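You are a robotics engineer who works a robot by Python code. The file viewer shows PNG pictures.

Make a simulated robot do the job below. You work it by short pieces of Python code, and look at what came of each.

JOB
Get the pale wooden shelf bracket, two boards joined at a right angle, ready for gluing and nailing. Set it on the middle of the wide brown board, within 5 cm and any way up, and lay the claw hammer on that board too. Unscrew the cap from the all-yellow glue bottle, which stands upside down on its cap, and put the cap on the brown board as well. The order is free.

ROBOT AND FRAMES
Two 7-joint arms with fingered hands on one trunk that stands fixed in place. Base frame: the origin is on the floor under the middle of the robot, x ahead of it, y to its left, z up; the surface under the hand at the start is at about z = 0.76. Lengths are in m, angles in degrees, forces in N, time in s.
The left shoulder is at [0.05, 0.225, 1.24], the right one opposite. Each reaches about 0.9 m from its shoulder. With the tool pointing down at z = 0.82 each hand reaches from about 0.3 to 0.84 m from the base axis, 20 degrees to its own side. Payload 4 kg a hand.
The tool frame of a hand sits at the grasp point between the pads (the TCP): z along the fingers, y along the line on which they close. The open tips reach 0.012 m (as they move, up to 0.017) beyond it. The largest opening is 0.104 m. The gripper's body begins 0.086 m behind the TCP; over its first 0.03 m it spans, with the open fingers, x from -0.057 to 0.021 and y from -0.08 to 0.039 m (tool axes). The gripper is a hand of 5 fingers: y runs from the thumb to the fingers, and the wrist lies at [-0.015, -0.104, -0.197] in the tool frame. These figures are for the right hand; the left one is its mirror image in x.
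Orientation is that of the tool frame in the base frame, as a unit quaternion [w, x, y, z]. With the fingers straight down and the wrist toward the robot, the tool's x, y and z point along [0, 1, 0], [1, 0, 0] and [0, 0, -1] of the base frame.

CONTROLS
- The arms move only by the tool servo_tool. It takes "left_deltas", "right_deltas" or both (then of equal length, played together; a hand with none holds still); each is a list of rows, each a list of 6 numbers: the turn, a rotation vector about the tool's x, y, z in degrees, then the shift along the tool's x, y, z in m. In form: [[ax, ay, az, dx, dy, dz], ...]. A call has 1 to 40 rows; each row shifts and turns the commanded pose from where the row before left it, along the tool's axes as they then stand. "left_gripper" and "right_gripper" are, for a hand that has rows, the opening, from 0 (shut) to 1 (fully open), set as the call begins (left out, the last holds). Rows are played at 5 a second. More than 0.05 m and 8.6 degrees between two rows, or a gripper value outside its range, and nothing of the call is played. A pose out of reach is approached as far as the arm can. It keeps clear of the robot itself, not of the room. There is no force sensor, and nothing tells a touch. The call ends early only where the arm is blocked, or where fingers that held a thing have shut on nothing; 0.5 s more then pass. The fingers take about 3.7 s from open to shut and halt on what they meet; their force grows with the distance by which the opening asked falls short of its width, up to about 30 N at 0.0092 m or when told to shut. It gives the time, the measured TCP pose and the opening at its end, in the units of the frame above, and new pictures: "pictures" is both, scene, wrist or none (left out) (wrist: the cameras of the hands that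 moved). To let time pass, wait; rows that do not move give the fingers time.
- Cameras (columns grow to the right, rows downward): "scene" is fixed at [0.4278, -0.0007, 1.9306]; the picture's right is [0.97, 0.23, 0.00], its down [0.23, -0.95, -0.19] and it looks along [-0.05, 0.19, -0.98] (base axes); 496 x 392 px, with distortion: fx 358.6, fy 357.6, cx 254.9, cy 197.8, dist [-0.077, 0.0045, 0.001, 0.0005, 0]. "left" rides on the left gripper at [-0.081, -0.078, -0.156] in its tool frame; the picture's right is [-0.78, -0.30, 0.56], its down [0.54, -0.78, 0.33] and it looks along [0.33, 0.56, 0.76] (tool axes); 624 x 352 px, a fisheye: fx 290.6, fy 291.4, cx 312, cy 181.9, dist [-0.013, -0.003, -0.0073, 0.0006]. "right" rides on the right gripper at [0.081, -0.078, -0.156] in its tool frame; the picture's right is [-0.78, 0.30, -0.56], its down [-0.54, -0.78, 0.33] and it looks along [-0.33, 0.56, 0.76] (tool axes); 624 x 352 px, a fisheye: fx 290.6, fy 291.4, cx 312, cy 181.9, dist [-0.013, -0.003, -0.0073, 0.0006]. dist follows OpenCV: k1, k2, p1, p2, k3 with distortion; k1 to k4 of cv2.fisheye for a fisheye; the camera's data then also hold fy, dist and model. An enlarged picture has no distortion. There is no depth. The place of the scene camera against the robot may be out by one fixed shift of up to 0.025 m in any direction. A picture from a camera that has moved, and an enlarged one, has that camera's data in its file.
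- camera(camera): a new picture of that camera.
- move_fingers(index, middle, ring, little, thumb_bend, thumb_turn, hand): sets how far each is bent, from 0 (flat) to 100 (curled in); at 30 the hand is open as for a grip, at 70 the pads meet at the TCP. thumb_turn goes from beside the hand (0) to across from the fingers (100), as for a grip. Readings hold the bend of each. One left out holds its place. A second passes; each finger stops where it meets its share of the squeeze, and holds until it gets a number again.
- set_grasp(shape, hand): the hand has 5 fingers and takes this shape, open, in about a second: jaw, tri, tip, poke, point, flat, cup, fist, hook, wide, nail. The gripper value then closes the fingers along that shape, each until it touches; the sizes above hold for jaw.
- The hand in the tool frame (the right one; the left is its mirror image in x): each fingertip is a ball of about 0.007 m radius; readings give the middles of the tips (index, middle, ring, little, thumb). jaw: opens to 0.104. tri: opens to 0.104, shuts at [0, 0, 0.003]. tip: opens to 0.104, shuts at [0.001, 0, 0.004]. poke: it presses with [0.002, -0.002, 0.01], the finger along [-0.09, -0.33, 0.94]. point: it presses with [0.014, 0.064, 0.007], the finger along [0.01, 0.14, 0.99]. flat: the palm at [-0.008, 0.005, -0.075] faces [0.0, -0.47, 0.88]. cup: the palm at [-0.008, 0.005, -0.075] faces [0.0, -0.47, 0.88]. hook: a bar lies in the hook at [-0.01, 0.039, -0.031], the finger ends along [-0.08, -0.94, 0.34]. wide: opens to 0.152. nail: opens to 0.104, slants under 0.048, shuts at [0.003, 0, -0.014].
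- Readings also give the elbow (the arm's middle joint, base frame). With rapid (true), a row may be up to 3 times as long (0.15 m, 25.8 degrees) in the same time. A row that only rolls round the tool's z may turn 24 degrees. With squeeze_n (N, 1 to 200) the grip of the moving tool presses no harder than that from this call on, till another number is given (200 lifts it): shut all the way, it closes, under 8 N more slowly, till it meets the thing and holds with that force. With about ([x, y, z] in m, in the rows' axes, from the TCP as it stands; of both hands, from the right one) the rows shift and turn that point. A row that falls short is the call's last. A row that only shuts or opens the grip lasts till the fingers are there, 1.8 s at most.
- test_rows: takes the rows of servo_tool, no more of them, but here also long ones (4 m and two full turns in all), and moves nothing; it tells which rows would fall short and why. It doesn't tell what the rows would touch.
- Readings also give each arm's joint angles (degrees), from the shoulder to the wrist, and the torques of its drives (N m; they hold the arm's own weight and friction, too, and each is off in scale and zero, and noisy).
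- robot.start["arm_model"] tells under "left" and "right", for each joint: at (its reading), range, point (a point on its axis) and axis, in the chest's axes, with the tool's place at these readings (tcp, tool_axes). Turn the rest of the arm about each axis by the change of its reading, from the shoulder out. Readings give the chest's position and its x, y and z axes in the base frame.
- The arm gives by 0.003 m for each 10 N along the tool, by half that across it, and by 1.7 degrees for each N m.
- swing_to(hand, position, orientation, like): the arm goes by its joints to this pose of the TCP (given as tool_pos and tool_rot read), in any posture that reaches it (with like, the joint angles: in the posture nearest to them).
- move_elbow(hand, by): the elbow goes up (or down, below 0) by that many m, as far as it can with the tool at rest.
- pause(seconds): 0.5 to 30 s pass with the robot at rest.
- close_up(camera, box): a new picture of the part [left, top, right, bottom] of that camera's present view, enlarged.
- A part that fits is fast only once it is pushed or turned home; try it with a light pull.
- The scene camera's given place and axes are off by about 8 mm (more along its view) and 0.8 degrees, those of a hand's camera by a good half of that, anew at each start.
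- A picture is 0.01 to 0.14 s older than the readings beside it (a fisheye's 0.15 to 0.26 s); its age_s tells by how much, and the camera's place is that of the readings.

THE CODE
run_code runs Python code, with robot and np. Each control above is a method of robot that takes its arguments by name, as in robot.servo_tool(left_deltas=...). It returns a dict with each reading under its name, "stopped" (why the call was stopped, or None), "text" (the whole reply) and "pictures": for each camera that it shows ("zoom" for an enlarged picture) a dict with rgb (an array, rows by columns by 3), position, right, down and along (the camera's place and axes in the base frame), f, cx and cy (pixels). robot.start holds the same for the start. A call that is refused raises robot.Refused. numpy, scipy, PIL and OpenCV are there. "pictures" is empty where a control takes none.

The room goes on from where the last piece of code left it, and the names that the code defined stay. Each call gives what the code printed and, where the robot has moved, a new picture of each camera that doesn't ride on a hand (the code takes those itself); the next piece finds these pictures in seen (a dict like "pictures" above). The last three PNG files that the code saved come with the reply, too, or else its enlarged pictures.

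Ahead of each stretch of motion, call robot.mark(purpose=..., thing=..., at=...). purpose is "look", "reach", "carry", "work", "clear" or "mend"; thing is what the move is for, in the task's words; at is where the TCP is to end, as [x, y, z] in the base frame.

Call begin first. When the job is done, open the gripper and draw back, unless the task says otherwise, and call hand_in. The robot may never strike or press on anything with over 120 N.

Request:
begin()

```text
The code runs in /workdir/runs/start0.
clock: 0.0
left_tool_pos: [0.4783, 0.4252, 1.1239]
left_tool_rot: [0.001, 0.549, 0.836, 0.0]
left_grip_width: 0.1037
left_shape: jaw
left_bend: [30.0, 30.0, 30.0, 30.0, 30.0, 97.0]
left_fingertips: [[-0.0059, 0.058, 0.0039], [0.0113, 0.0592, 0.0036], [0.028, 0.0601, 0.0003], [0.0429, 0.0578, -0.0191], [0.0004, -0.059, 0.002]]
left_joint angles: [40.4, 75.6, -18.6, 119.5, 59.8, -93.9, 52.1]
left_joint torques: [8.35, 9.08, 7.13, 0.26, -0.6, 0.52, 0.01]
left_elbow: [0.1247, 0.5652, 1.1808]
right_tool_pos: [0.5175, -0.0002, 1.0793]
right_tool_rot: [0.0, 0.549, 0.836, 0.0]
right_grip_width: 0.1036
right_shape: jaw
right_bend: [30.0, 30.0, 30.0, 30.0, 30.0, 97.0]
right_fingertips: [[0.0062, 0.0579, 0.0031], [-0.0105, 0.0593, 0.0039], [-0.0284, 0.0589, -0.0006], [-0.0433, 0.0566, -0.0187], [0.0002, -0.0592, 0.0017]]
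right_joint angles: [71.1, 23.8, -61.9, 111.5, 49.5, -92.4, 50.6]
right_joint torques: [16.12, 0.49, 8.24, 1.25, -0.83, 0.86, -0.01]
right_elbow: [0.361, -0.3493, 1.1442]
chest position: [0.0003, 0.0008, 1.2396]
chest axes: [[1.0, 0.0, 0.0], [0.0, 1.0, 0.0], [0.0, 0.0, 1.0]]
at 0 s; pictures: scene
```

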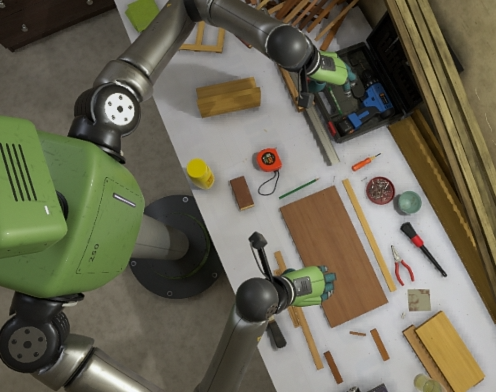

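```python
from PIL import Image
import cv2
print(robot.start.keys())
print(robot.start['arm_model'])
p=robot.camera(camera='scene')['pictures']['scene']
print({k:v for k,v in p.items() if k!='rgb'})
Image.fromarray(p['rgb']).resize((1488,1176),Image.LANCZOS).save('scene.png')
for c in ['left','right']:
    q=robot.camera(camera=c)['pictures'][c]
    print({k:v for k,v in q.items() if k!='rgb'})
    Image.fromarray(q['rgb']).resize((1248,704),Image.LANCZOS).save(c+'.png')
```

```text
dict_keys(['stopped', 'text', 'clock', 'left_tool_pos', 'left_tool_rot', 'left_grip_width', 'left_shape', 'left_bend', 'left_fingertips', 'left_joint angles', 'left_joint torques', 'left_elbow', 'right_tool_pos', 'right_tool_rot', 'right_grip_width', 'right_shape', 'right_bend', 'right_fingertips', 'right_joint angles', 'right_joint torques', 'right_elbow', 'chest position', 'chest axes', 'pictures', 'arm_model'])
{'left': {'at': [40.39, 75.64, -18.63, 119.54, 59.79, -93.85, 52.14], 'range': [[-66.0, 170.0], [-23.0, 147.0], [-147.0, 147.0], [2.0, 144.0], [-164.0, 164.0], [-115.0, 115.0], [-172.0, 172.0]], 'point': [[0.05, 0.155, 0.0], [0.05, 0.225, 0.0], [0.0669, 0.3267, -0.0198], [0.1247, 0.5625, -0.0585], [0.213, 0.5208, -0.0135], [0.3752, 0.3982, 0.0812], [0.4057, 0.4113, 0.0373]], 'axis': [[0.0, -1.0, 0.0], [0.7617, 0.0, 0.648], [-0.1607, -0.9688, 0.1889], [0.3515, -0.235, -0.9062], [-0.7232, 0.5465, -0.4222], [-0.337, -0.8129, -0.4751], [-0.5529, -0.2376, 0.7987]], 'slides': [False, False, False, False, False, False, False], 'tcp': [0.4771, 0.4256, -0.116], 'tool_axes': [[-0.3948, 0.9188, 0.0], [0.9188, 0.3948, 0.0], [0.0, 0.0, -1.0]]}, 'right': {'at': [71.13, 23.8, -61.95, 111.5, 49.53, -92.41, 50.59], 'range': [[-66.0, 170.0], [-23.0, 147.0], [-147.0, 147.0], [2.0, 144.0], [-164.0, 164.0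], [-115.0, 115.0], [-172.0, 172.0]], 'point': [[0.05, -0.155, 0.0], [0.05, -0.225, 0.0], [0.1409, -0.2674, -0.0311], [0.3628, -0.3501, -0.097], [0.3971, -0.2567, -0.0562], [0.428, -0.055, 0.037], [0.4584, -0.0419, -0.0069]], 'axis': [[0.0, -1.0, 0.0], [-0.3234, 0.0, -0.9463], [0.8658, -0.4036, -0.2959], [0.1058, -0.4303, 0.8965], [0.1378, 0.8992, 0.4153], [0.8178, -0.3399, 0.4644], [0.5525, 0.2376, -0.7989]], 'slides': [False, False, False, False, False, False, False], 'tcp': [0.5179, 0.0001, -0.1603], 'tool_axes': [[-0.3947, 0.9188, 0.0004], [0.9188, 0.3947, -0.0005], [-0.0006, 0.0001, -1.0]]}}
{'position': array([ 4.2780e-01, -7.0000e-04,  1.9306e+00]), 'right': array([0.972 , 0.2348, 0.    ]), 'down': array([ 0.2304, -0.9537, -0.1935]), 'along': array([-0.0454,  0.1881, -0.9811]), 'f': 358.6, 'cx': 254.9, 'cy': 197.8, 'fy': 357.6, 'dist': array([-0.077 ,  0.0045,  0.001 ,  0.0005,  0.    ]), 'model': 'radial', 'age_s': 0.064}
{'position': array([0.4386, 0.3218, 1.2796]), 'right': array([ 0.0346, -0.8305, -0.5561]), 'down': array([-0.9246,  0.1846, -0.3332]), 'along': array([ 0.3794,  0.5257, -0.7615]), 'f': 290.6, 'cx': 312.0, 'cy': 181.9, 'fy': 291.4, 'dist': array([-0.013 , -0.003 , -0.0073,  0.0006]), 'model': 'fisheye', 'age_s': 0.195}
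{'position': array([0.4156, 0.0435, 1.2354]), 'right': array([ 0.5777, -0.5974,  0.5561]), 'down': array([-0.5033, -0.7971, -0.3335]), 'along': array([ 0.6427, -0.0872, -0.7612]), 'f': 290.6, 'cx': 312.0, 'cy': 181.9, 'fy': 291.4, 'dist': array([-0.013 , -0.003 , -0.0073,  0.0006]), 'model': 'fisheye', 'age_s': 0.238}
at 0 s; pictures: scene.png, left.png, right.png
```

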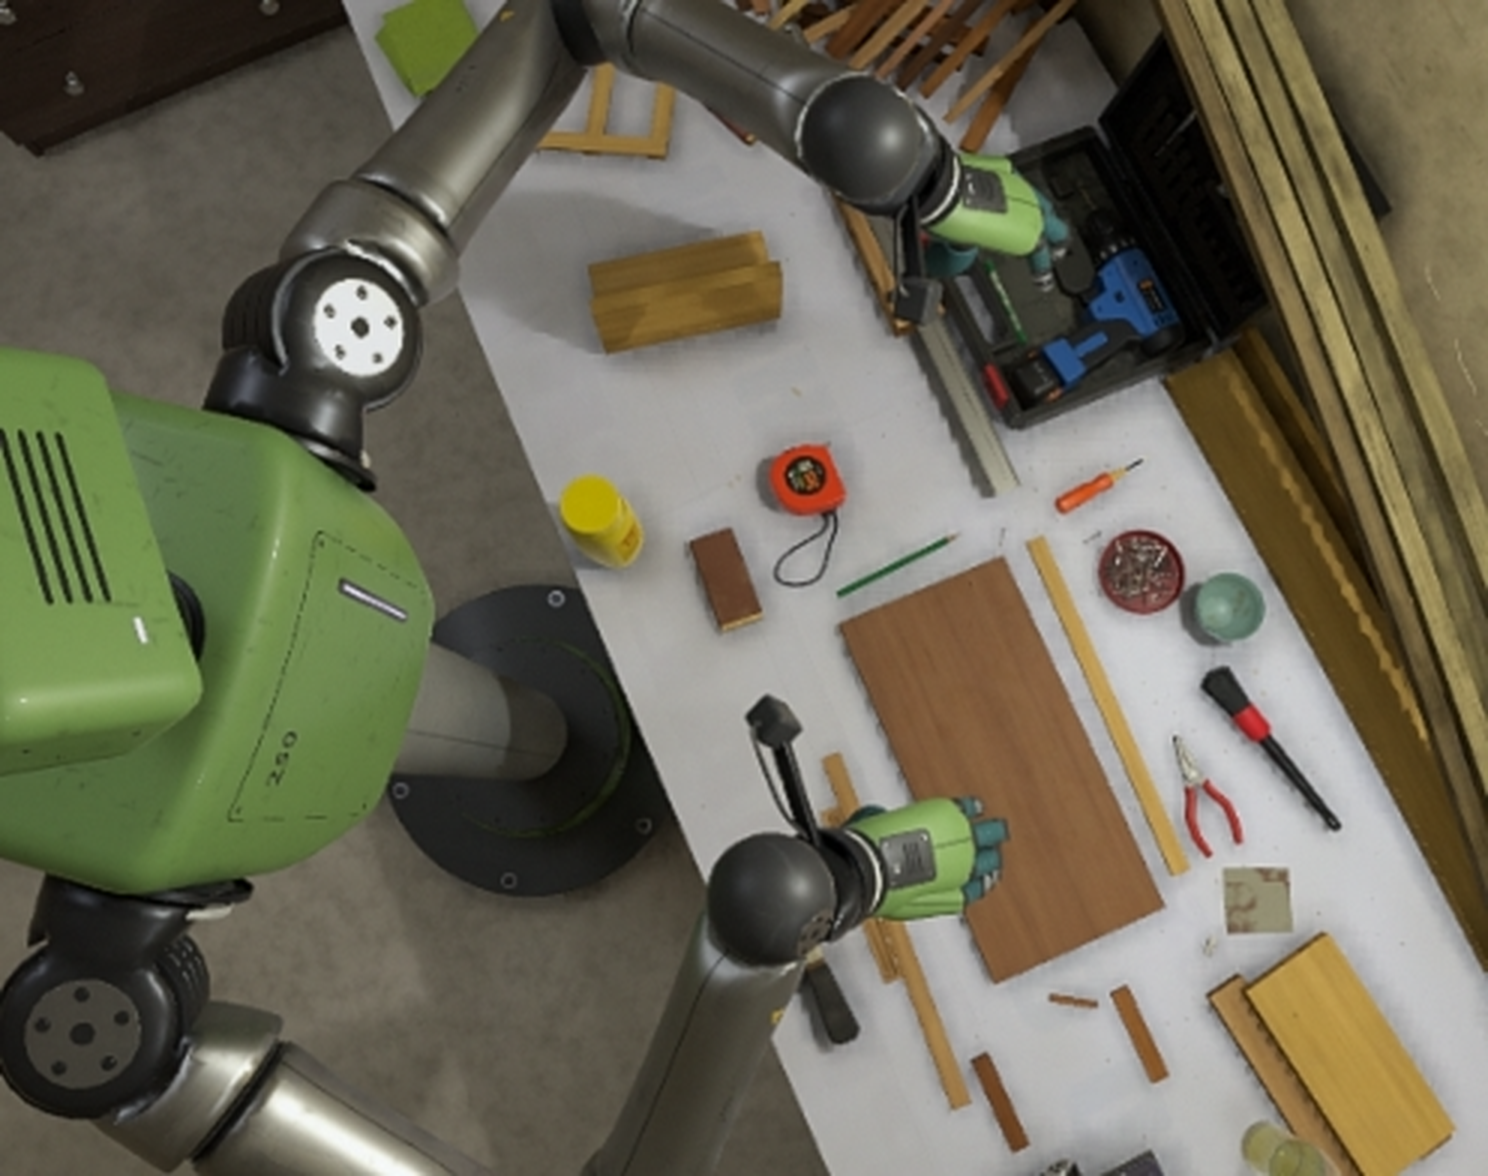

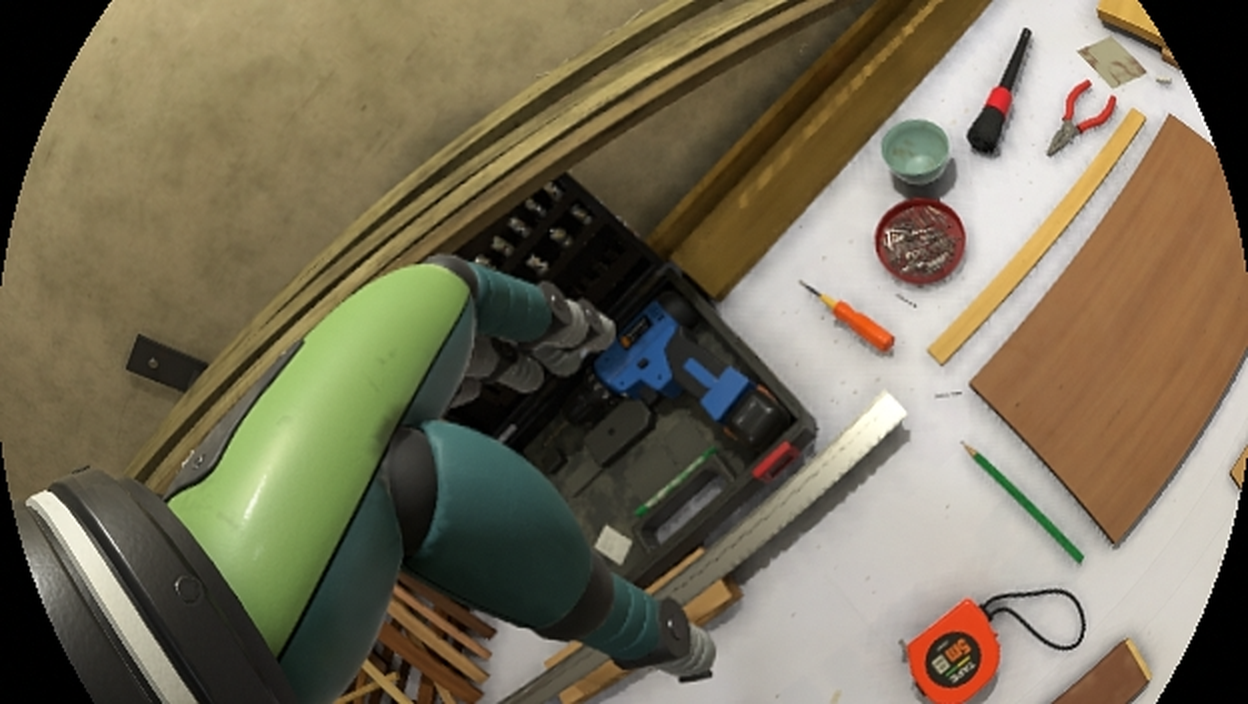

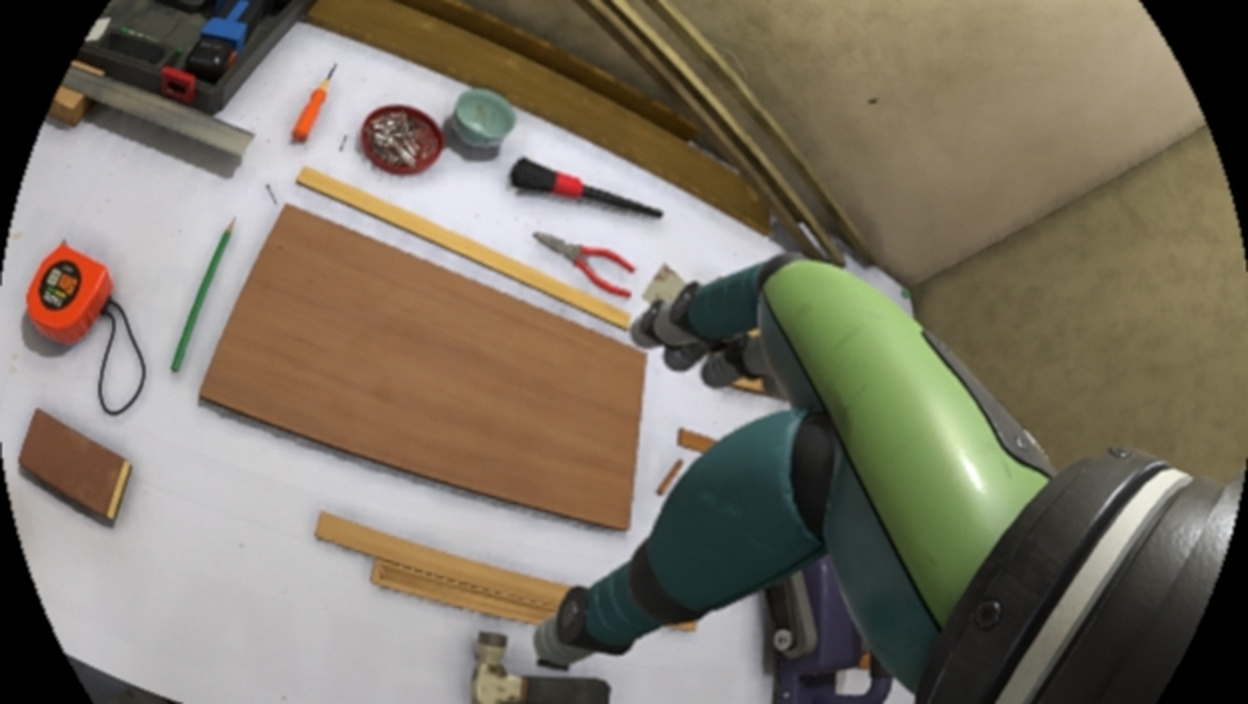

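```python
S0=p
def zoom(cam,box,name):
    r=robot.close_up(camera=cam,box=box)
    z=r['pictures']['zoom']
    Image.fromarray(z['rgb']).save(name)
    print(name,z['rgb'].shape,{k:v for k,v in z.items() if k!='rgb'})
    return z
zb=zoom('scene',[185,60,275,130],'z_br.png')
zg=zoom('scene',[170,145,235,200],'z_glue.png')
zh=zoom('scene',[240,290,320,360],'z_ham.png')
```

```text
z_br.png (388, 496, 3) {'position': array([ 4.2780e-01, -7.0000e-04,  1.9306e+00]), 'right': array([0.972 , 0.2348, 0.    ]), 'down': array([ 0.2304, -0.9537, -0.1935]), 'along': array([-0.0454,  0.1881, -0.9811]), 'f': 1924.1, 'cx': 384.0, 'cy': 753.8, 'age_s': 0.064}
z_glue.png (388, 496, 3) {'position': array([ 4.2780e-01, -7.0000e-04,  1.9306e+00]), 'right': array([0.972 , 0.2348, 0.    ]), 'down': array([ 0.2304, -0.9537, -0.1935]), 'along': array([-0.0454,  0.1881, -0.9811]), 'f': 2506.0, 'cx': 616.2, 'cy': 372.3, 'age_s': 0.064}
z_ham.png (388, 496, 3) {'position': array([ 4.2780e-01, -7.0000e-04,  1.9306e+00]), 'right': array([0.972 , 0.2348, 0.    ]), 'down': array([ 0.2304, -0.9537, -0.1935]), 'along': array([-0.0454,  0.1881, -0.9811]), 'f': 1917.1, 'cx': 111.4, 'cy': -496.7, 'age_s': 0.064}
at 0 s; pictures: z_br.png, z_glue.png, z_ham.png
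```

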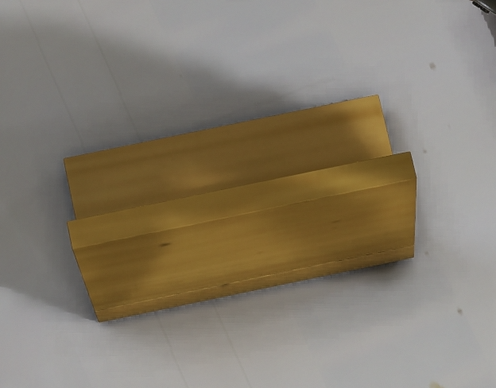

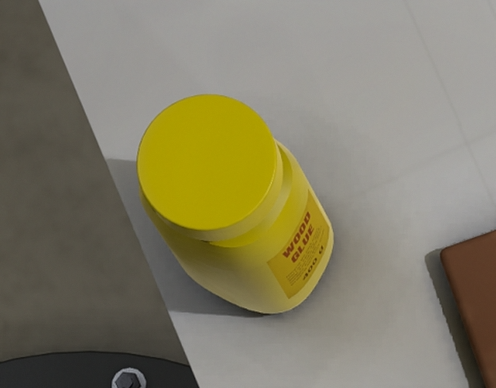

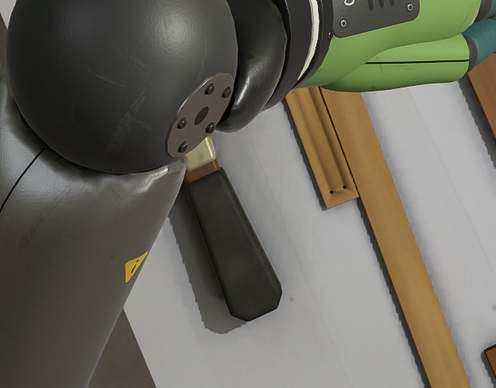

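```python
zg2=zoom('scene',[180,152,222,196],'z_glue.png')
z2=zoom('scene',[390,330,470,392],'z_b2.png')
z3=zoom('scene',[100,0,300,110],'z_top.png')
```

```text
z_glue.png (388, 496, 3) {'position': array([ 4.2780e-01, -7.0000e-04,  1.9306e+00]), 'right': array([0.972 , 0.2348, 0.    ]), 'down': array([ 0.2304, -0.9537, -0.1935]), 'along': array([-0.0454,  0.1881, -0.9811]), 'f': 3132.4, 'cx': 720.8, 'cy': 403.3, 'age_s': 0.064}
z_b2.png (388, 496, 3) {'position': array([ 4.2780e-01, -7.0000e-04,  1.9306e+00]), 'right': array([0.972 , 0.2348, 0.    ]), 'down': array([ 0.2304, -0.9537, -0.1935]), 'along': array([-0.0454,  0.1881, -0.9811]), 'f': 1990.1, 'cx': -764.0, 'cy': -750.8, 'age_s': 0.064}
z_top.png (388, 496, 3) {'position': array([ 4.2780e-01, -7.0000e-04,  1.9306e+00]), 'right': array([0.972 , 0.2348, 0.    ]), 'down': array([ 0.2304, -0.9537, -0.1935]), 'along': array([-0.0454,  0.1881, -0.9811]), 'f': 855.1, 'cx': 385.6, 'cy': 516.6, 'age_s': 0.064}
at 0 s; pictures: z_glue.png, z_b2.png, z_top.png
```

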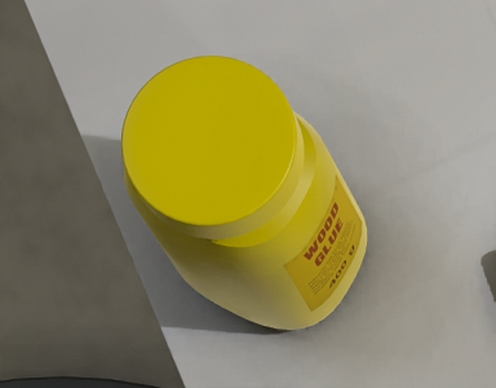

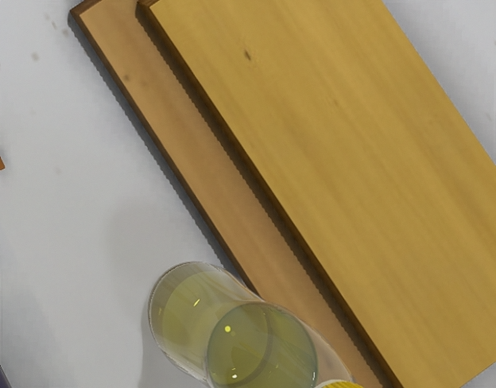

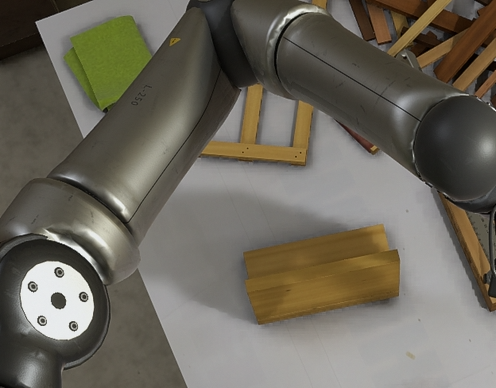

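```python
from scipy.spatial.transform import Rotation as Rot
np.set_printoptions(precision=4,suppress=True)
def ray(c,u,v):
    fy=c.get('fy',c['f'])
    K=np.array([[c['f'],0,c['cx']],[0,fy,c['cy']],[0,0,1.]])
    pt=np.array([[[u,v]]],float)
    if c.get('model')=='fisheye': n=cv2.fisheye.undistortPoints(pt,K,np.array(c['dist'],float))[0,0]
    elif c.get('model')=='radial': n=cv2.undistortPoints(pt,K,np.array(c['dist'],float))[0,0]
    else: n=np.array([(u-c['cx'])/c['f'],(v-c['cy'])/fy])
    d=n[0]*np.array(c['right'])+n[1]*np.array(c['down'])+np.array(c['along'])
    return np.array(c['position']),d/np.linalg.norm(d)
def onz(c,u,v,z):
    o,d=ray(c,u,v); return o+d*(z-o[2])/d[2]
def proj(c,P):
    P=np.atleast_2d(np.array(P,float))-np.array(c['position'])
    X=np.stack([P@np.array(c['right']),P@np.array(c['down']),P@np.array(c['along'])],1)
    fy=c.get('fy',c['f'])
    K=np.array([[c['f'],0,c['cx']],[0,fy,c['cy']],[0,0,1.]])
    if c.get('model')=='fisheye': return cv2.fisheye.projectPoints(X[None],np.zeros(3),np.zeros(3),K,np.array(c['dist'],float))[0][0]
    d=np.array(c['dist'],float) if c.get('model')=='radial' else np.zeros(5)
    return cv2.projectPoints(X,np.zeros(3),np.zeros(3),K,d)[0][:,0]
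def tri(obs):
    A=np.zeros((3,3));b=np.zeros(3);rs=[]
    for c,u,v in obs:
        o,d=ray(c,u,v);M=np.eye(3)-np.outer(d,d);A+=M;b+=M@o;rs.append((o,M))
    P=np.linalg.solve(A,b)
    return P,[round(float(np.linalg.norm(M@(P-o))),4) for o,M in rs]
L0=robot.camera(camera='left')['pictures']['left']; R0=robot.camera(camera='right')['pictures']['right']
print('board corners')
for s,r,l in [((838,625),(200,398),(1117,542)),((1003,557),(286,204),(971,384)),((1164,906),(647,352),(1170,114)),((997,982),(628,528),None)]:
    ob=[(S0,s[0]/3-1/3,s[1]/3-1/3),(R0,r[0]/2-.25,r[1]/2-.25)]
    if l: ob.append((L0,l[0]/2-.25,l[1]/2-.25))
    print(tri(ob),[onz(*o,0.775) for o in ob])
print('table edge',[onz(S0,u/3,v/3,0.76) for u,v in [(345,0),(460,290),(575,570),(700,880),(830,1176)]])
print('bottle base',onz(zg2,275,240,0.76),'top',[onz(zg2,210,140,z) for z in (0.88,0.9,0.92,0.94)])
print('bracket',[onz(zb,u,v,0.76) for u,v in [(98,321),(414,257)]],[onz(zb,u,v,0.775) for u,v in [(64,158),(378,95)]])
for z in (0.82,0.84,0.86): print(z,[onz(zb,u,v,z) for u,v in [(73,249),(416,178),(411,152),(68,222)]])
print('hammer',onz(zh,255,312,0.78),onz(zh,203,170,0.78),onz(R0,245,318,0.78))
```

```text
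board corners
(array([0.4488, 0.1945, 0.7765]), [0.015, 0.0098, 0.0064]) [array([0.4589, 0.2062, 0.775 ]), array([0.4446, 0.1857, 0.775 ]), array([0.443 , 0.1914, 0.775 ])]
(array([0.6105, 0.315 , 0.7594]), [0.0167, 0.0066, 0.0109]) [array([0.6196, 0.3237, 0.775 ]), array([0.598 , 0.3016, 0.775 ]), array([0.5991, 0.3066, 0.775 ])]
(array([ 0.8473, -0.0147,  0.7747]), [0.0148, 0.0051, 0.0108]) [array([ 0.8601, -0.0062,  0.775 ]), array([ 0.8402, -0.0153,  0.775 ]), array([ 0.8387, -0.0214,  0.775 ])]
(array([ 0.7019, -0.1298,  0.7569]), [0.0087, 0.0087]) [array([ 0.703 , -0.1212,  0.775 ]), array([ 0.6856, -0.1296,  0.775 ])]
table edge [array([-0.3432,  0.8634,  0.76  ]), array([-0.0662,  0.4979,  0.76  ]), array([0.1614, 0.2   , 0.76  ]), array([ 0.3798, -0.0938,  0.76  ]), array([ 0.5813, -0.3522,  0.76  ])]
bottle base [0.1918 0.2457 0.76  ] top [array([0.1847, 0.2497, 0.88  ]), array([0.1893, 0.245 , 0.9   ]), array([0.1939, 0.2402, 0.92  ]), array([0.1986, 0.2354, 0.94  ])]
bracket [array([0.126 , 0.4584, 0.76  ]), array([0.315 , 0.5499, 0.76  ])] [array([0.0786, 0.5567, 0.775 ]), array([0.267 , 0.6485, 0.775 ])]
0.82 [array([0.1139, 0.4772, 0.82  ]), array([0.3097, 0.5736, 0.82  ]), array([0.3025, 0.5901, 0.82  ]), array([0.1061, 0.4939, 0.82  ])]
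0.84 [array([0.1195, 0.4686, 0.84  ]), array([0.3118, 0.5633, 0.84  ]), array([0.3048, 0.5794, 0.84  ]), array([0.1119, 0.485 , 0.84  ])]
0.86 [array([0.1252, 0.46  , 0.86  ]), array([0.3139, 0.5529, 0.86  ]), array([0.3071, 0.5688, 0.86  ]), array([0.1177, 0.4761, 0.86  ])]
hammer [ 0.5627 -0.2136  0.78  ] [ 0.5169 -0.1459  0.78  ] [ 0.5152 -0.1033  0.78  ]
at 0 s; pictures: none, as the robot has not moved
```

```python
zs=zoom('scene',[255,170,405,335],'a.png')
zr=zoom('right',[80,70,340,280],'b.png')
zl=zoom('left',[440,40,624,300],'c.png')
```

```text
a.png (388, 496, 3) {'position': array([ 0.4278, -0.0007,  1.9306]), 'right': array([0.972 , 0.2348, 0.    ]), 'down': array([ 0.2304, -0.9537, -0.1935]), 'along': array([-0.0454,  0.1881, -0.9811]), 'f': 822.1, 'cx': 71.4, 'cy': 64.8, 'age_s': 0.064}
b.png (624, 624, 3) {'position': array([0.4156, 0.0435, 1.2354]), 'right': array([ 0.5777, -0.5974,  0.5561]), 'down': array([-0.5033, -0.7971, -0.3335]), 'along': array([ 0.6427, -0.0872, -0.7612]), 'f': 503.6, 'cx': 572.4, 'cy': 331.3, 'age_s': 0.238}
c.png (624, 624, 3) {'position': array([0.4386, 0.3218, 1.2796]), 'right': array([ 0.0346, -0.8305, -0.5561]), 'down': array([-0.9246,  0.1846, -0.3332]), 'along': array([ 0.3794,  0.5257, -0.7615]), 'f': 145.5, 'cx': 311.8, 'cy': 311.8, 'age_s': 0.195}
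at 0 s; pictures: a.png, b.png, c.png
```

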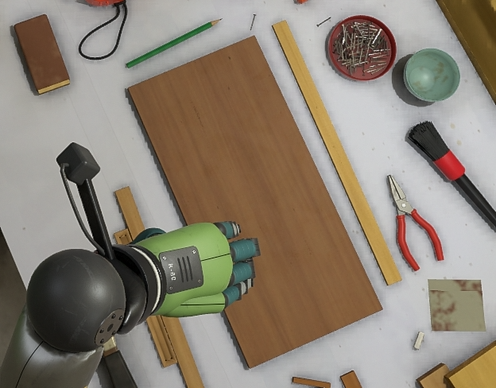

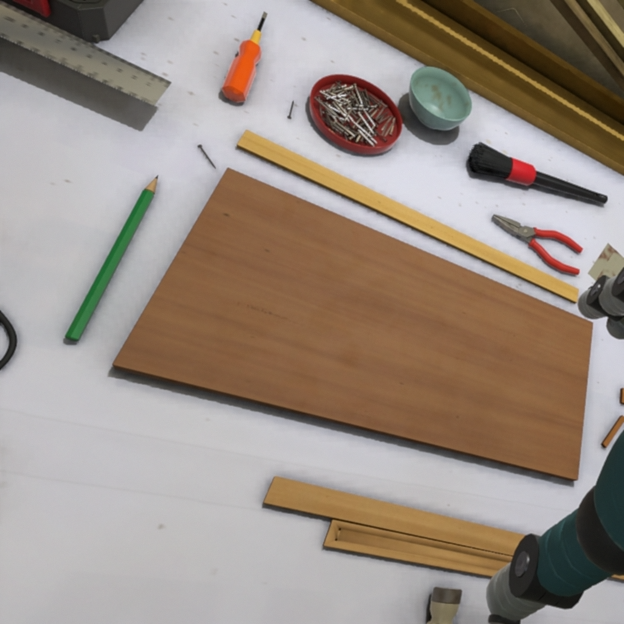

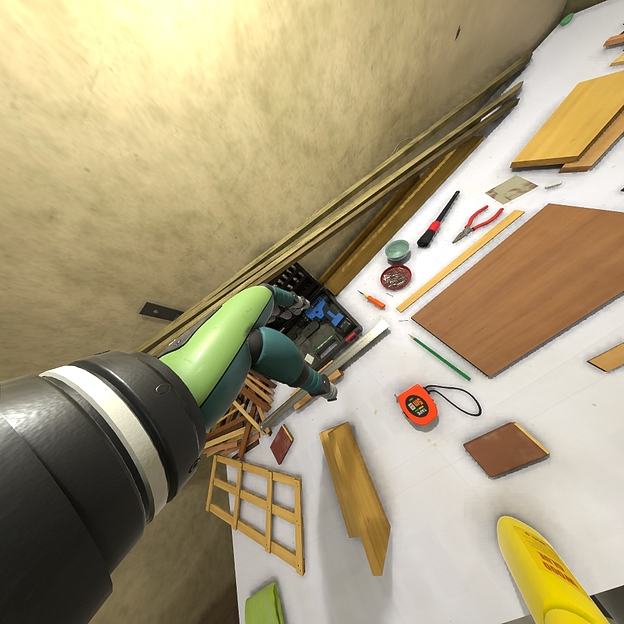

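```python
zrh=zoom('right',[215,290,330,352],'d.png')
zrt=zoom('right',[0,100,130,280],'e.png')
zst=zoom('scene',[220,135,330,220],'f.png')
```

```text
d.png (624, 624, 3) {'position': array([0.4156, 0.0435, 1.2354]), 'right': array([ 0.5777, -0.5974,  0.5561]), 'down': array([-0.5033, -0.7971, -0.3335]), 'along': array([ 0.6427, -0.0872, -0.7612]), 'f': 1327.5, 'cx': 530.0, 'cy': -410.9, 'age_s': 0.238}
e.png (624, 624, 3) {'position': array([0.4156, 0.0435, 1.2354]), 'right': array([ 0.5777, -0.5974,  0.5561]), 'down': array([-0.5033, -0.7971, -0.3335]), 'along': array([ 0.6427, -0.0872, -0.7612]), 'f': 145.5, 'cx': 311.8, 'cy': 311.8, 'age_s': 0.238}
f.png (388, 496, 3) {'position': array([ 0.4278, -0.0007,  1.9306]), 'right': array([0.972 , 0.2348, 0.    ]), 'down': array([ 0.2304, -0.9537, -0.1935]), 'along': array([-0.0454,  0.1881, -0.9811]), 'f': 1608.6, 'cx': 156.9, 'cy': 286.1, 'age_s': 0.064}
at 0 s; pictures: d.png, e.png, f.png
```

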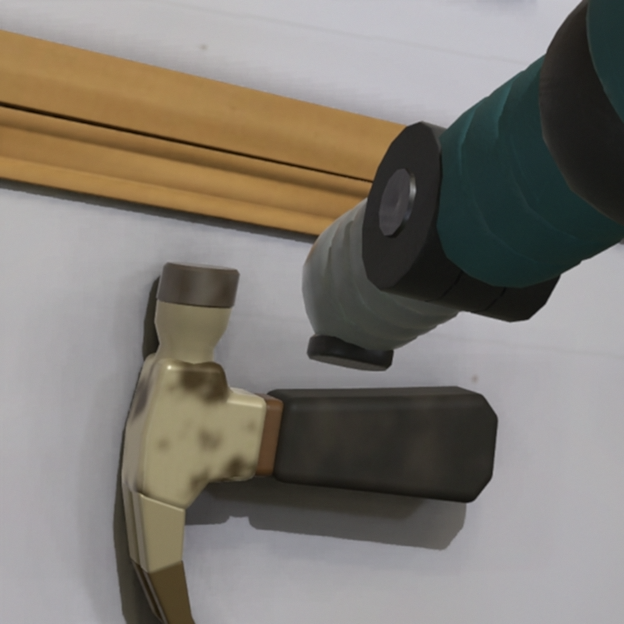

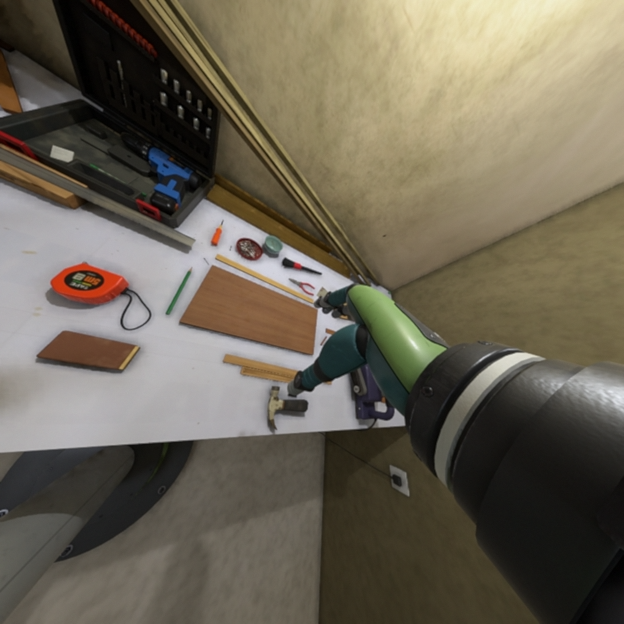

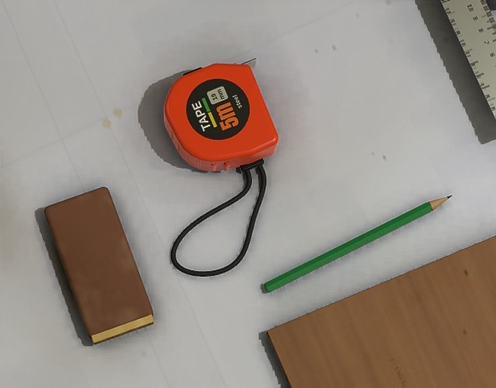

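```python
def view(c,target,fov=30,n=700,up=(0,0,1),name=None):
    o=np.array(c['position']);a=np.array(target)-o;a/=np.linalg.norm(a)
    r=np.cross(a,up);r/=np.linalg.norm(r);d=np.cross(a,r)
    f=n/2/np.tan(np.radians(fov/2))
    U,V=np.meshgrid(np.arange(n),np.arange(n))
    P=o+((U-n/2)/f)[...,None]*r+((V-n/2)/f)[...,None]*d+a
    uv=proj(c,P.reshape(-1,3)).reshape(n,n,2).astype(np.float32)
    im=cv2.remap(np.ascontiguousarray(c['rgb']),uv[...,0],uv[...,1],cv2.INTER_CUBIC)
    if name: Image.fromarray(im).save(name)
    return dict(rgb=im,position=o,right=r,down=d,along=a,f=f,cx=n/2,cy=n/2)
v1=view(zl,[0.18,0.23,0.83],30,name='a.png')
v2=view(zl,[0.19,0.53,0.8],30,name='b.png')
```

```text
at 0 s; pictures: a.png, b.png
```

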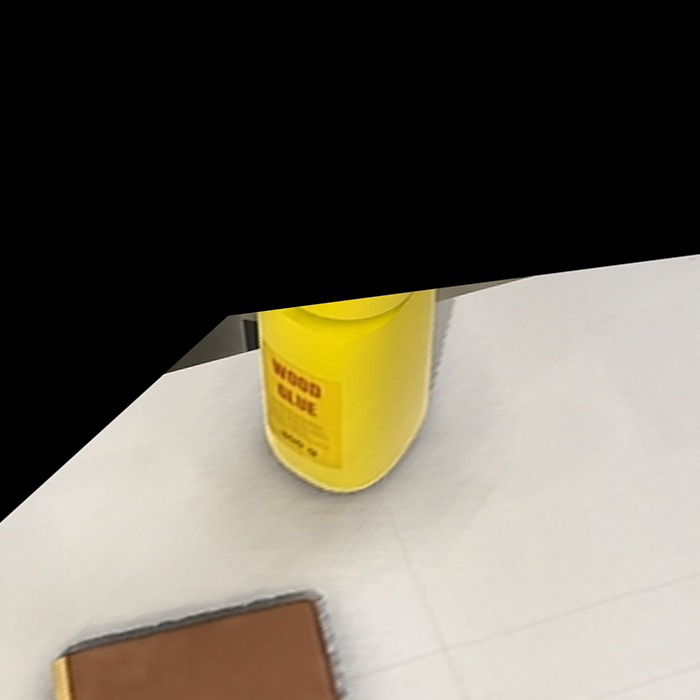

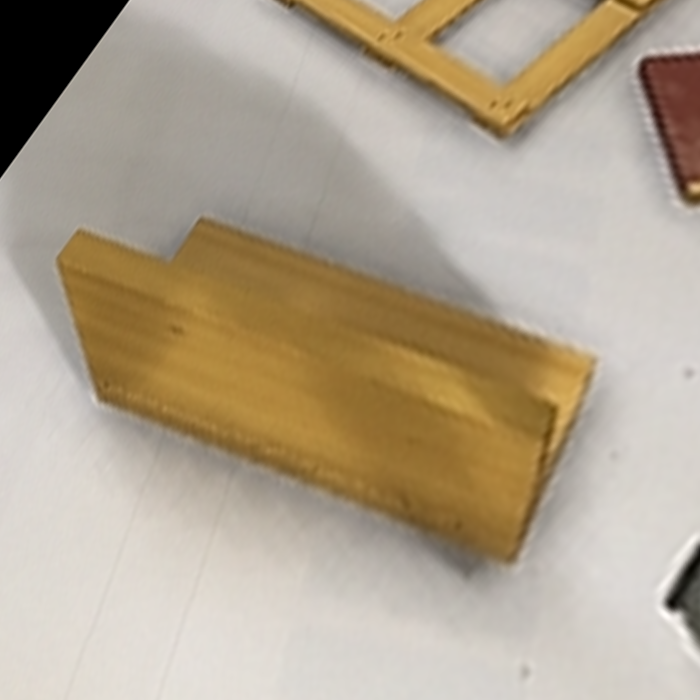

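```python
zl2=zoom('left',[440,150,570,300],'a.png')
zl3=zoom('left',[390,10,590,200],'b.png')
zs2=zoom('scene',[320,140,420,220],'c.png')
```

```text
a.png (624, 624, 3) {'position': array([0.4386, 0.3218, 1.2796]), 'right': array([ 0.0346, -0.8305, -0.5561]), 'down': array([-0.9246,  0.1846, -0.3332]), 'along': array([ 0.3794,  0.5257, -0.7615]), 'f': 665.8, 'cx': -316.5, 'cy': 149.5, 'age_s': 0.195}
b.png (624, 624, 3) {'position': array([0.4386, 0.3218, 1.2796]), 'right': array([ 0.0346, -0.8305, -0.5561]), 'down': array([-0.9246,  0.1846, -0.3332]), 'along': array([ 0.3794,  0.5257, -0.7615]), 'f': 278.4, 'cx': 26.7, 'cy': 596.9, 'age_s': 0.195}
c.png (388, 496, 3) {'position': array([ 0.4278, -0.0007,  1.9306]), 'right': array([0.972 , 0.2348, 0.    ]), 'down': array([ 0.2304, -0.9537, -0.1935]), 'along': array([-0.0454,  0.1881, -0.9811]), 'f': 1702.4, 'cx': -306.4, 'cy': 280.7, 'age_s': 0.064}
at 0 s; pictures: a.png, b.png, c.png
```

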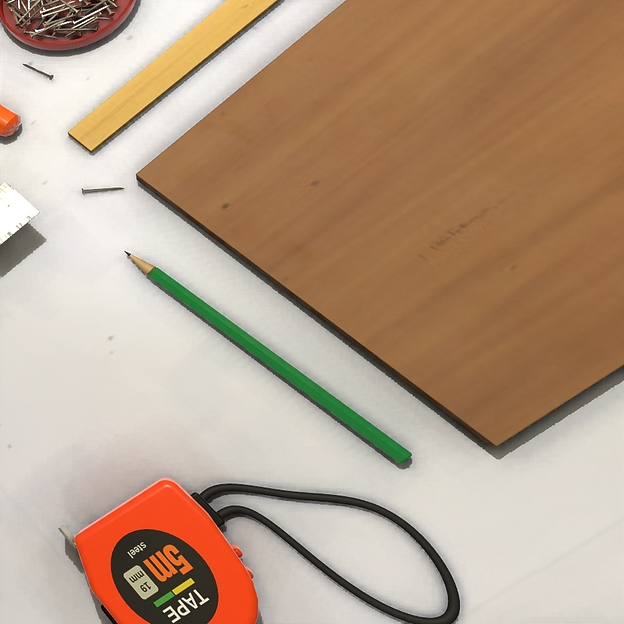

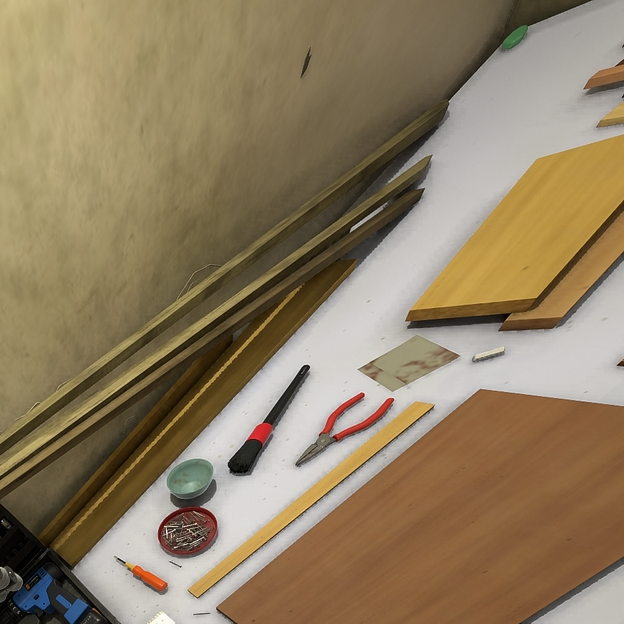

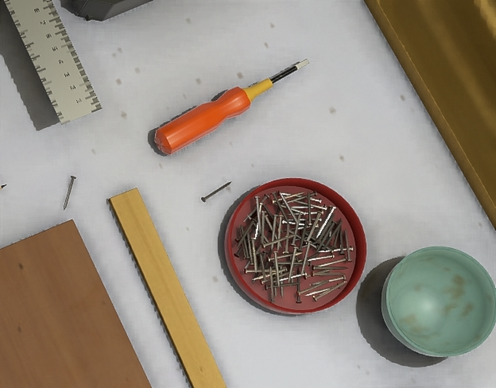

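```python
from scipy.optimize import least_squares
OBS={}
def add(n,*l):
    OBS.setdefault(n,[]).extend(l)
add('A',('s',zs,127.5,88),('s',zst,267,331),('r',zr,113.5,365),('l',zl2,498,446))
add('B',('s',zs,255,36),('s',zs2,73,219),('r',zr,228,168),('l',zl2,136.5,174.5))
add('C',('s',zs,382.5,309),('r',zr,593,322),('l',zl3,481,389))
add('D',('s',zs,250,368),('r',zr,577,479))
add('pen',('s',zst,452,196),('r',zr,157.5,176),('l',zl2,125,252))
add('sTL',('s',zs2,110,197),('r',zr,236.5,145),('l',zl2,91,151))
add('sTR',('s',zs2,136,188),('r',zr,246,130),('l',zl2,68,131))
add('sBL',('s',zs,390,286),('l',zl3,434,405))
add('sBR',('s',zs,401,281),('l',zl3,416,402))
add('nail',('s',zs2,73,177),('r',zr,199,146),('l',zl2,83,191))
add('sd',('s',zs2,308,62),('r',zr,265,13),('l',zl3,114,556))
add('s2a',('s',zs,115,191),('r',zr,263,503)); add('s2b',('s',zs,128,186),('r',zr,274,477))
for n,a,b in [('tFL',(73,249),(57,262)),('tBL',(68,222),(78,230)),('bFL',(98,321),(97,401)),('bFR',(414,257),(514,564)),('bBL',(64,158),(203,217)),('bBR',(378,95),(597,356)),('tBR',(411,152),(557,403))]:
    add(n,('s',zb,*a),('l',v2,*b))
CAL={k:np.zeros(6) for k in 'slr'}
def fix(k,c,cal=None):
    x=(cal or CAL)[k]
    M=np.stack([c['right'],c['down'],c['along']],1)
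    # mount axes: those of the camera the picture came from
    Mm=c.get('mount',M)
    D=Mm@Rot.from_rotvec(x[:3]).as_matrix()@np.linalg.inv(Mm)
    M2=D@M; d=dict(c); d.update(position=np.array(c['position'])+Mm@x[3:],right=M2[:,0],down=M2[:,1],along=M2[:,2]); return d
Ml=np.stack([zl['right'],zl['down'],zl['along']],1); v1['mount']=Ml; v2['mount']=Ml
PT={}
def ba(verbose=True,extra=None):
    names=list(OBS)
    P0=[tri([(fix(k,c),u,v) for k,c,u,v in OBS[n]])[0] for n in names]
    pre=[]
    for i,n in enumerate(names):
        for k,c,u,v in OBS[n]:
            o,d=ray(c,u,v); Mm=c.get('mount',np.stack([c['right'],c['down'],c['along']],1))
            pre.append((i,'slr'.index(k),o,np.linalg.solve(Mm,d),Mm,0.002 if 'mount' in c else 0.001))
    def res(x):
        P=x[18:].reshape(-1,3); r=[]
        Rs=[Rot.from_rotvec(x[6*j:6*j+3]).as_matrix() for j in range(3)]
        for i,j,o,dl,Mm,s in pre:
            d=Mm@Rs[j]@dl; oo=o+Mm@x[6*j+3:6*j+6]
            r.append(np.cross(P[i]-oo,d)/s)
        r+= [x[:3]/np.radians(.6),x[3:6]/0.014,x[6:9]/np.radians(.3),x[9:12]/0.003,x[12:15]/np.radians(.3),x[15:18]/0.003]
        g=dict(zip(names,P))
        zb_=np.array([g[n][2] for n in 'ABCD']); r.append((zb_-zb_.mean())/0.0005)
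        zt=np.array([g['bFL'][2],g['bFR'][2],g['nail'][2]-0.002]); r.append((zt-zt.mean())/0.001); r.append([(zt.mean()-0.76)/0.004])
        zs_=np.array([g[n][2] for n in ['sTL','sTR','sBL','sBR']]); r.append((zs_-zs_.mean())/0.0005)
        zs_=np.array([g[n][2] for n in ['tFL','tBL','tBR']]); r.append((zs_-zs_.mean())/0.0005)
        if extra: r.append(extra(g))
        return np.concatenate(r)
    s=least_squares(res,np.concatenate([CAL[k] for k in 'slr']+P0))
    for j,k in enumerate('slr'): CAL[k]=s.x[6*j:6*j+6]; print(k,np.degrees(CAL[k][:3]),CAL[k][3:])
    rr=np.linalg.norm(s.fun[:3*len(pre)].reshape(-1,3),axis=1)
    for i,n in enumerate(names):
        PT[n]=s.x[18+3*i:21+3*i]
        if verbose: print(n,PT[n],np.round([rr[m] for m,q in enumerate(pre) if q[0]==i],1))
ba()
for a,b in ['AB','BC','CD','DA']: print(a,b,np.linalg.norm(PT[a]-PT[b]))
```

```text
s [-0.3445 -0.2526 -0.178 ] [-0.013   0.005   0.0166]
l [-0.3105 -0.1004 -0.2574] [ 0.0008 -0.001   0.0027]
r [-0.0322 -0.116   0.497 ] [ 0.0014 -0.0002 -0.0036]
A [0.4441 0.1923 0.7715] [0.4 0.1 0.5 0.3]
B [0.6022 0.3087 0.7714] [1.1 0.6 0.6 0.8]
C [ 0.8428 -0.0185  0.7716] [0.4 0.7 0.5]
D [ 0.6856 -0.134   0.7715] [0.2 0.2]
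pen [0.5535 0.3246 0.7613] [0.3 0.1 0.3]
sTL [0.6254 0.3322 0.7633] [0.8 0.5 0.4]
sTR [0.6423 0.3435 0.7633] [0.6 0.1 0.7]
sBL [0.8498 0.0134 0.7633] [0.5 0.5]
sBR [0.8641 0.0241 0.7633] [0.6 0.6]
nail [0.598  0.3415 0.7609] [0.2 0.1 0.2]
sd [0.7411 0.4611 0.7663] [0.3 0.2 0.5]
s2a [0.4605 0.0493 0.7482] [0.1 0.1]
s2b [0.4762 0.0601 0.7588] [0.3 0.3]
tFL [0.1158 0.4369 0.8643] [0.1 0.4]
tBL [0.1082 0.4525 0.8644] [0.  0.1]
bFL [0.1145 0.4373 0.7588] [0.4 0.8]
bFR [0.3    0.5282 0.7589] [0.2 0.5]
bBL [0.067  0.5344 0.7726] [0.1 0.1]
bBR [0.2525 0.6246 0.7736] [0.2 0.4]
tBR [0.2929 0.5435 0.8644] [0.3 0.6]
A B 0.19634089844839017
B C 0.4061723008419311
C D 0.195031508511176
D A 0.4059621144575125
at 0 s; pictures: none, as the robot has not moved
```

```python
G=fix('s',zg2);V1=fix('l',v1)
print('bottom scene');print(np.array([onz(G,u,v,0.762) for u,v in [(362,210),(367,235),(362,268),(345,300),(320,323),(295,331),(265,327),(225,309)]]))
print('bottom left');print(np.array([onz(V1,u,v,0.762) for u,v in [(270,450),(290,473),(320,488),(345,492),(370,486),(395,462),(420,432),(429,405)]]))
for z in (0.88,0.89,0.9,0.91,0.92,0.93): print(z,onz(G,209.5,140,z),np.linalg.norm(onz(G,122,148,z)-onz(G,297,132,z)))
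def topview(c,ctr,z,half=0.1,n=700,name=None):
    U,V=np.meshgrid(np.arange(n),np.arange(n)); s=2*half/n
    P=np.stack([ctr[0]+(U-n/2)*s,ctr[1]-(V-n/2)*s,np.full(U.shape,z)],-1)
    uv=proj(c,P.reshape(-1,3)).reshape(n,n,2).astype(np.float32)
    im=cv2.remap(np.ascontiguousarray(c['rgb']),uv[...,0],uv[...,1],cv2.INTER_CUBIC)
    for gx in np.arange(np.ceil((ctr[0]-half)/.02)*.02,ctr[0]+half,.02):
        u=int((gx-ctr[0])/s+n/2); cv2.line(im,(u,0),(u,n),(0,160,255),1); cv2.putText(im,'%.2f'%gx,(u+2,12),0,.4,(255,0,0))
    for gy in np.arange(np.ceil((ctr[1]-half)/.02)*.02,ctr[1]+half,.02):
        v=int(-(gy-ctr[1])/s+n/2); cv2.line(im,(0,v),(n,v),(0,160,255),1); cv2.putText(im,'%.2f'%gy,(2,v-2),0,.4,(255,0,0))
    if name: Image.fromarray(im).save(name)
    return im
topview(fix('r',zrh),(0.5,-0.16),0.78,0.1,name='a.png');topview(fix('s',zh),(0.5,-0.16),0.78,0.1,name='b.png')
zrh2=zoom('right',[200,310,340,352],'c.png')
```

```text
bottom scene
[[0.2091 0.2472 0.762 ]
 [0.2135 0.2383 0.762 ]
 [0.215  0.2254 0.762 ]
 [0.212  0.212  0.762 ]
 [0.2051 0.2012 0.762 ]
 [0.1968 0.196  0.762 ]
 [0.1854 0.1948 0.762 ]
 [0.1689 0.1979 0.762 ]]
bottom left
[[0.2044 0.1992 0.762 ]
 [0.2119 0.2116 0.762 ]
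 [0.2142 0.2265 0.762 ]
 [0.2123 0.2374 0.762 ]
 [0.2059 0.2466 0.762 ]
 [0.1912 0.2531 0.762 ]
 [0.1733 0.2587 0.762 ]
 [0.1588 0.2582 0.762 ]]
0.88 [0.1733 0.2328 0.88  ] 0.0598960366581389
0.89 [0.1756 0.2305 0.89  ] 0.05931641154107071
0.9 [0.178  0.2281 0.9   ] 0.05873678642400251
0.91 [0.1803 0.2258 0.91  ] 0.05815716130693437
0.92 [0.1826 0.2235 0.92  ] 0.05757753618986619
0.93 [0.185  0.2212 0.93  ] 0.05699791107279806
c.png (624, 624, 3) {'position': array([0.4156, 0.0435, 1.2354]), 'right': array([ 0.5777, -0.5974,  0.5561]), 'down': array([-0.5033, -0.7971, -0.3335]), 'along': array([ 0.6427, -0.0872, -0.7612]), 'f': 1077.5, 'cx': 505.3, 'cy': -326.1, 'age_s': 0.238}
at 0 s; pictures: a.png, b.png, c.png
```

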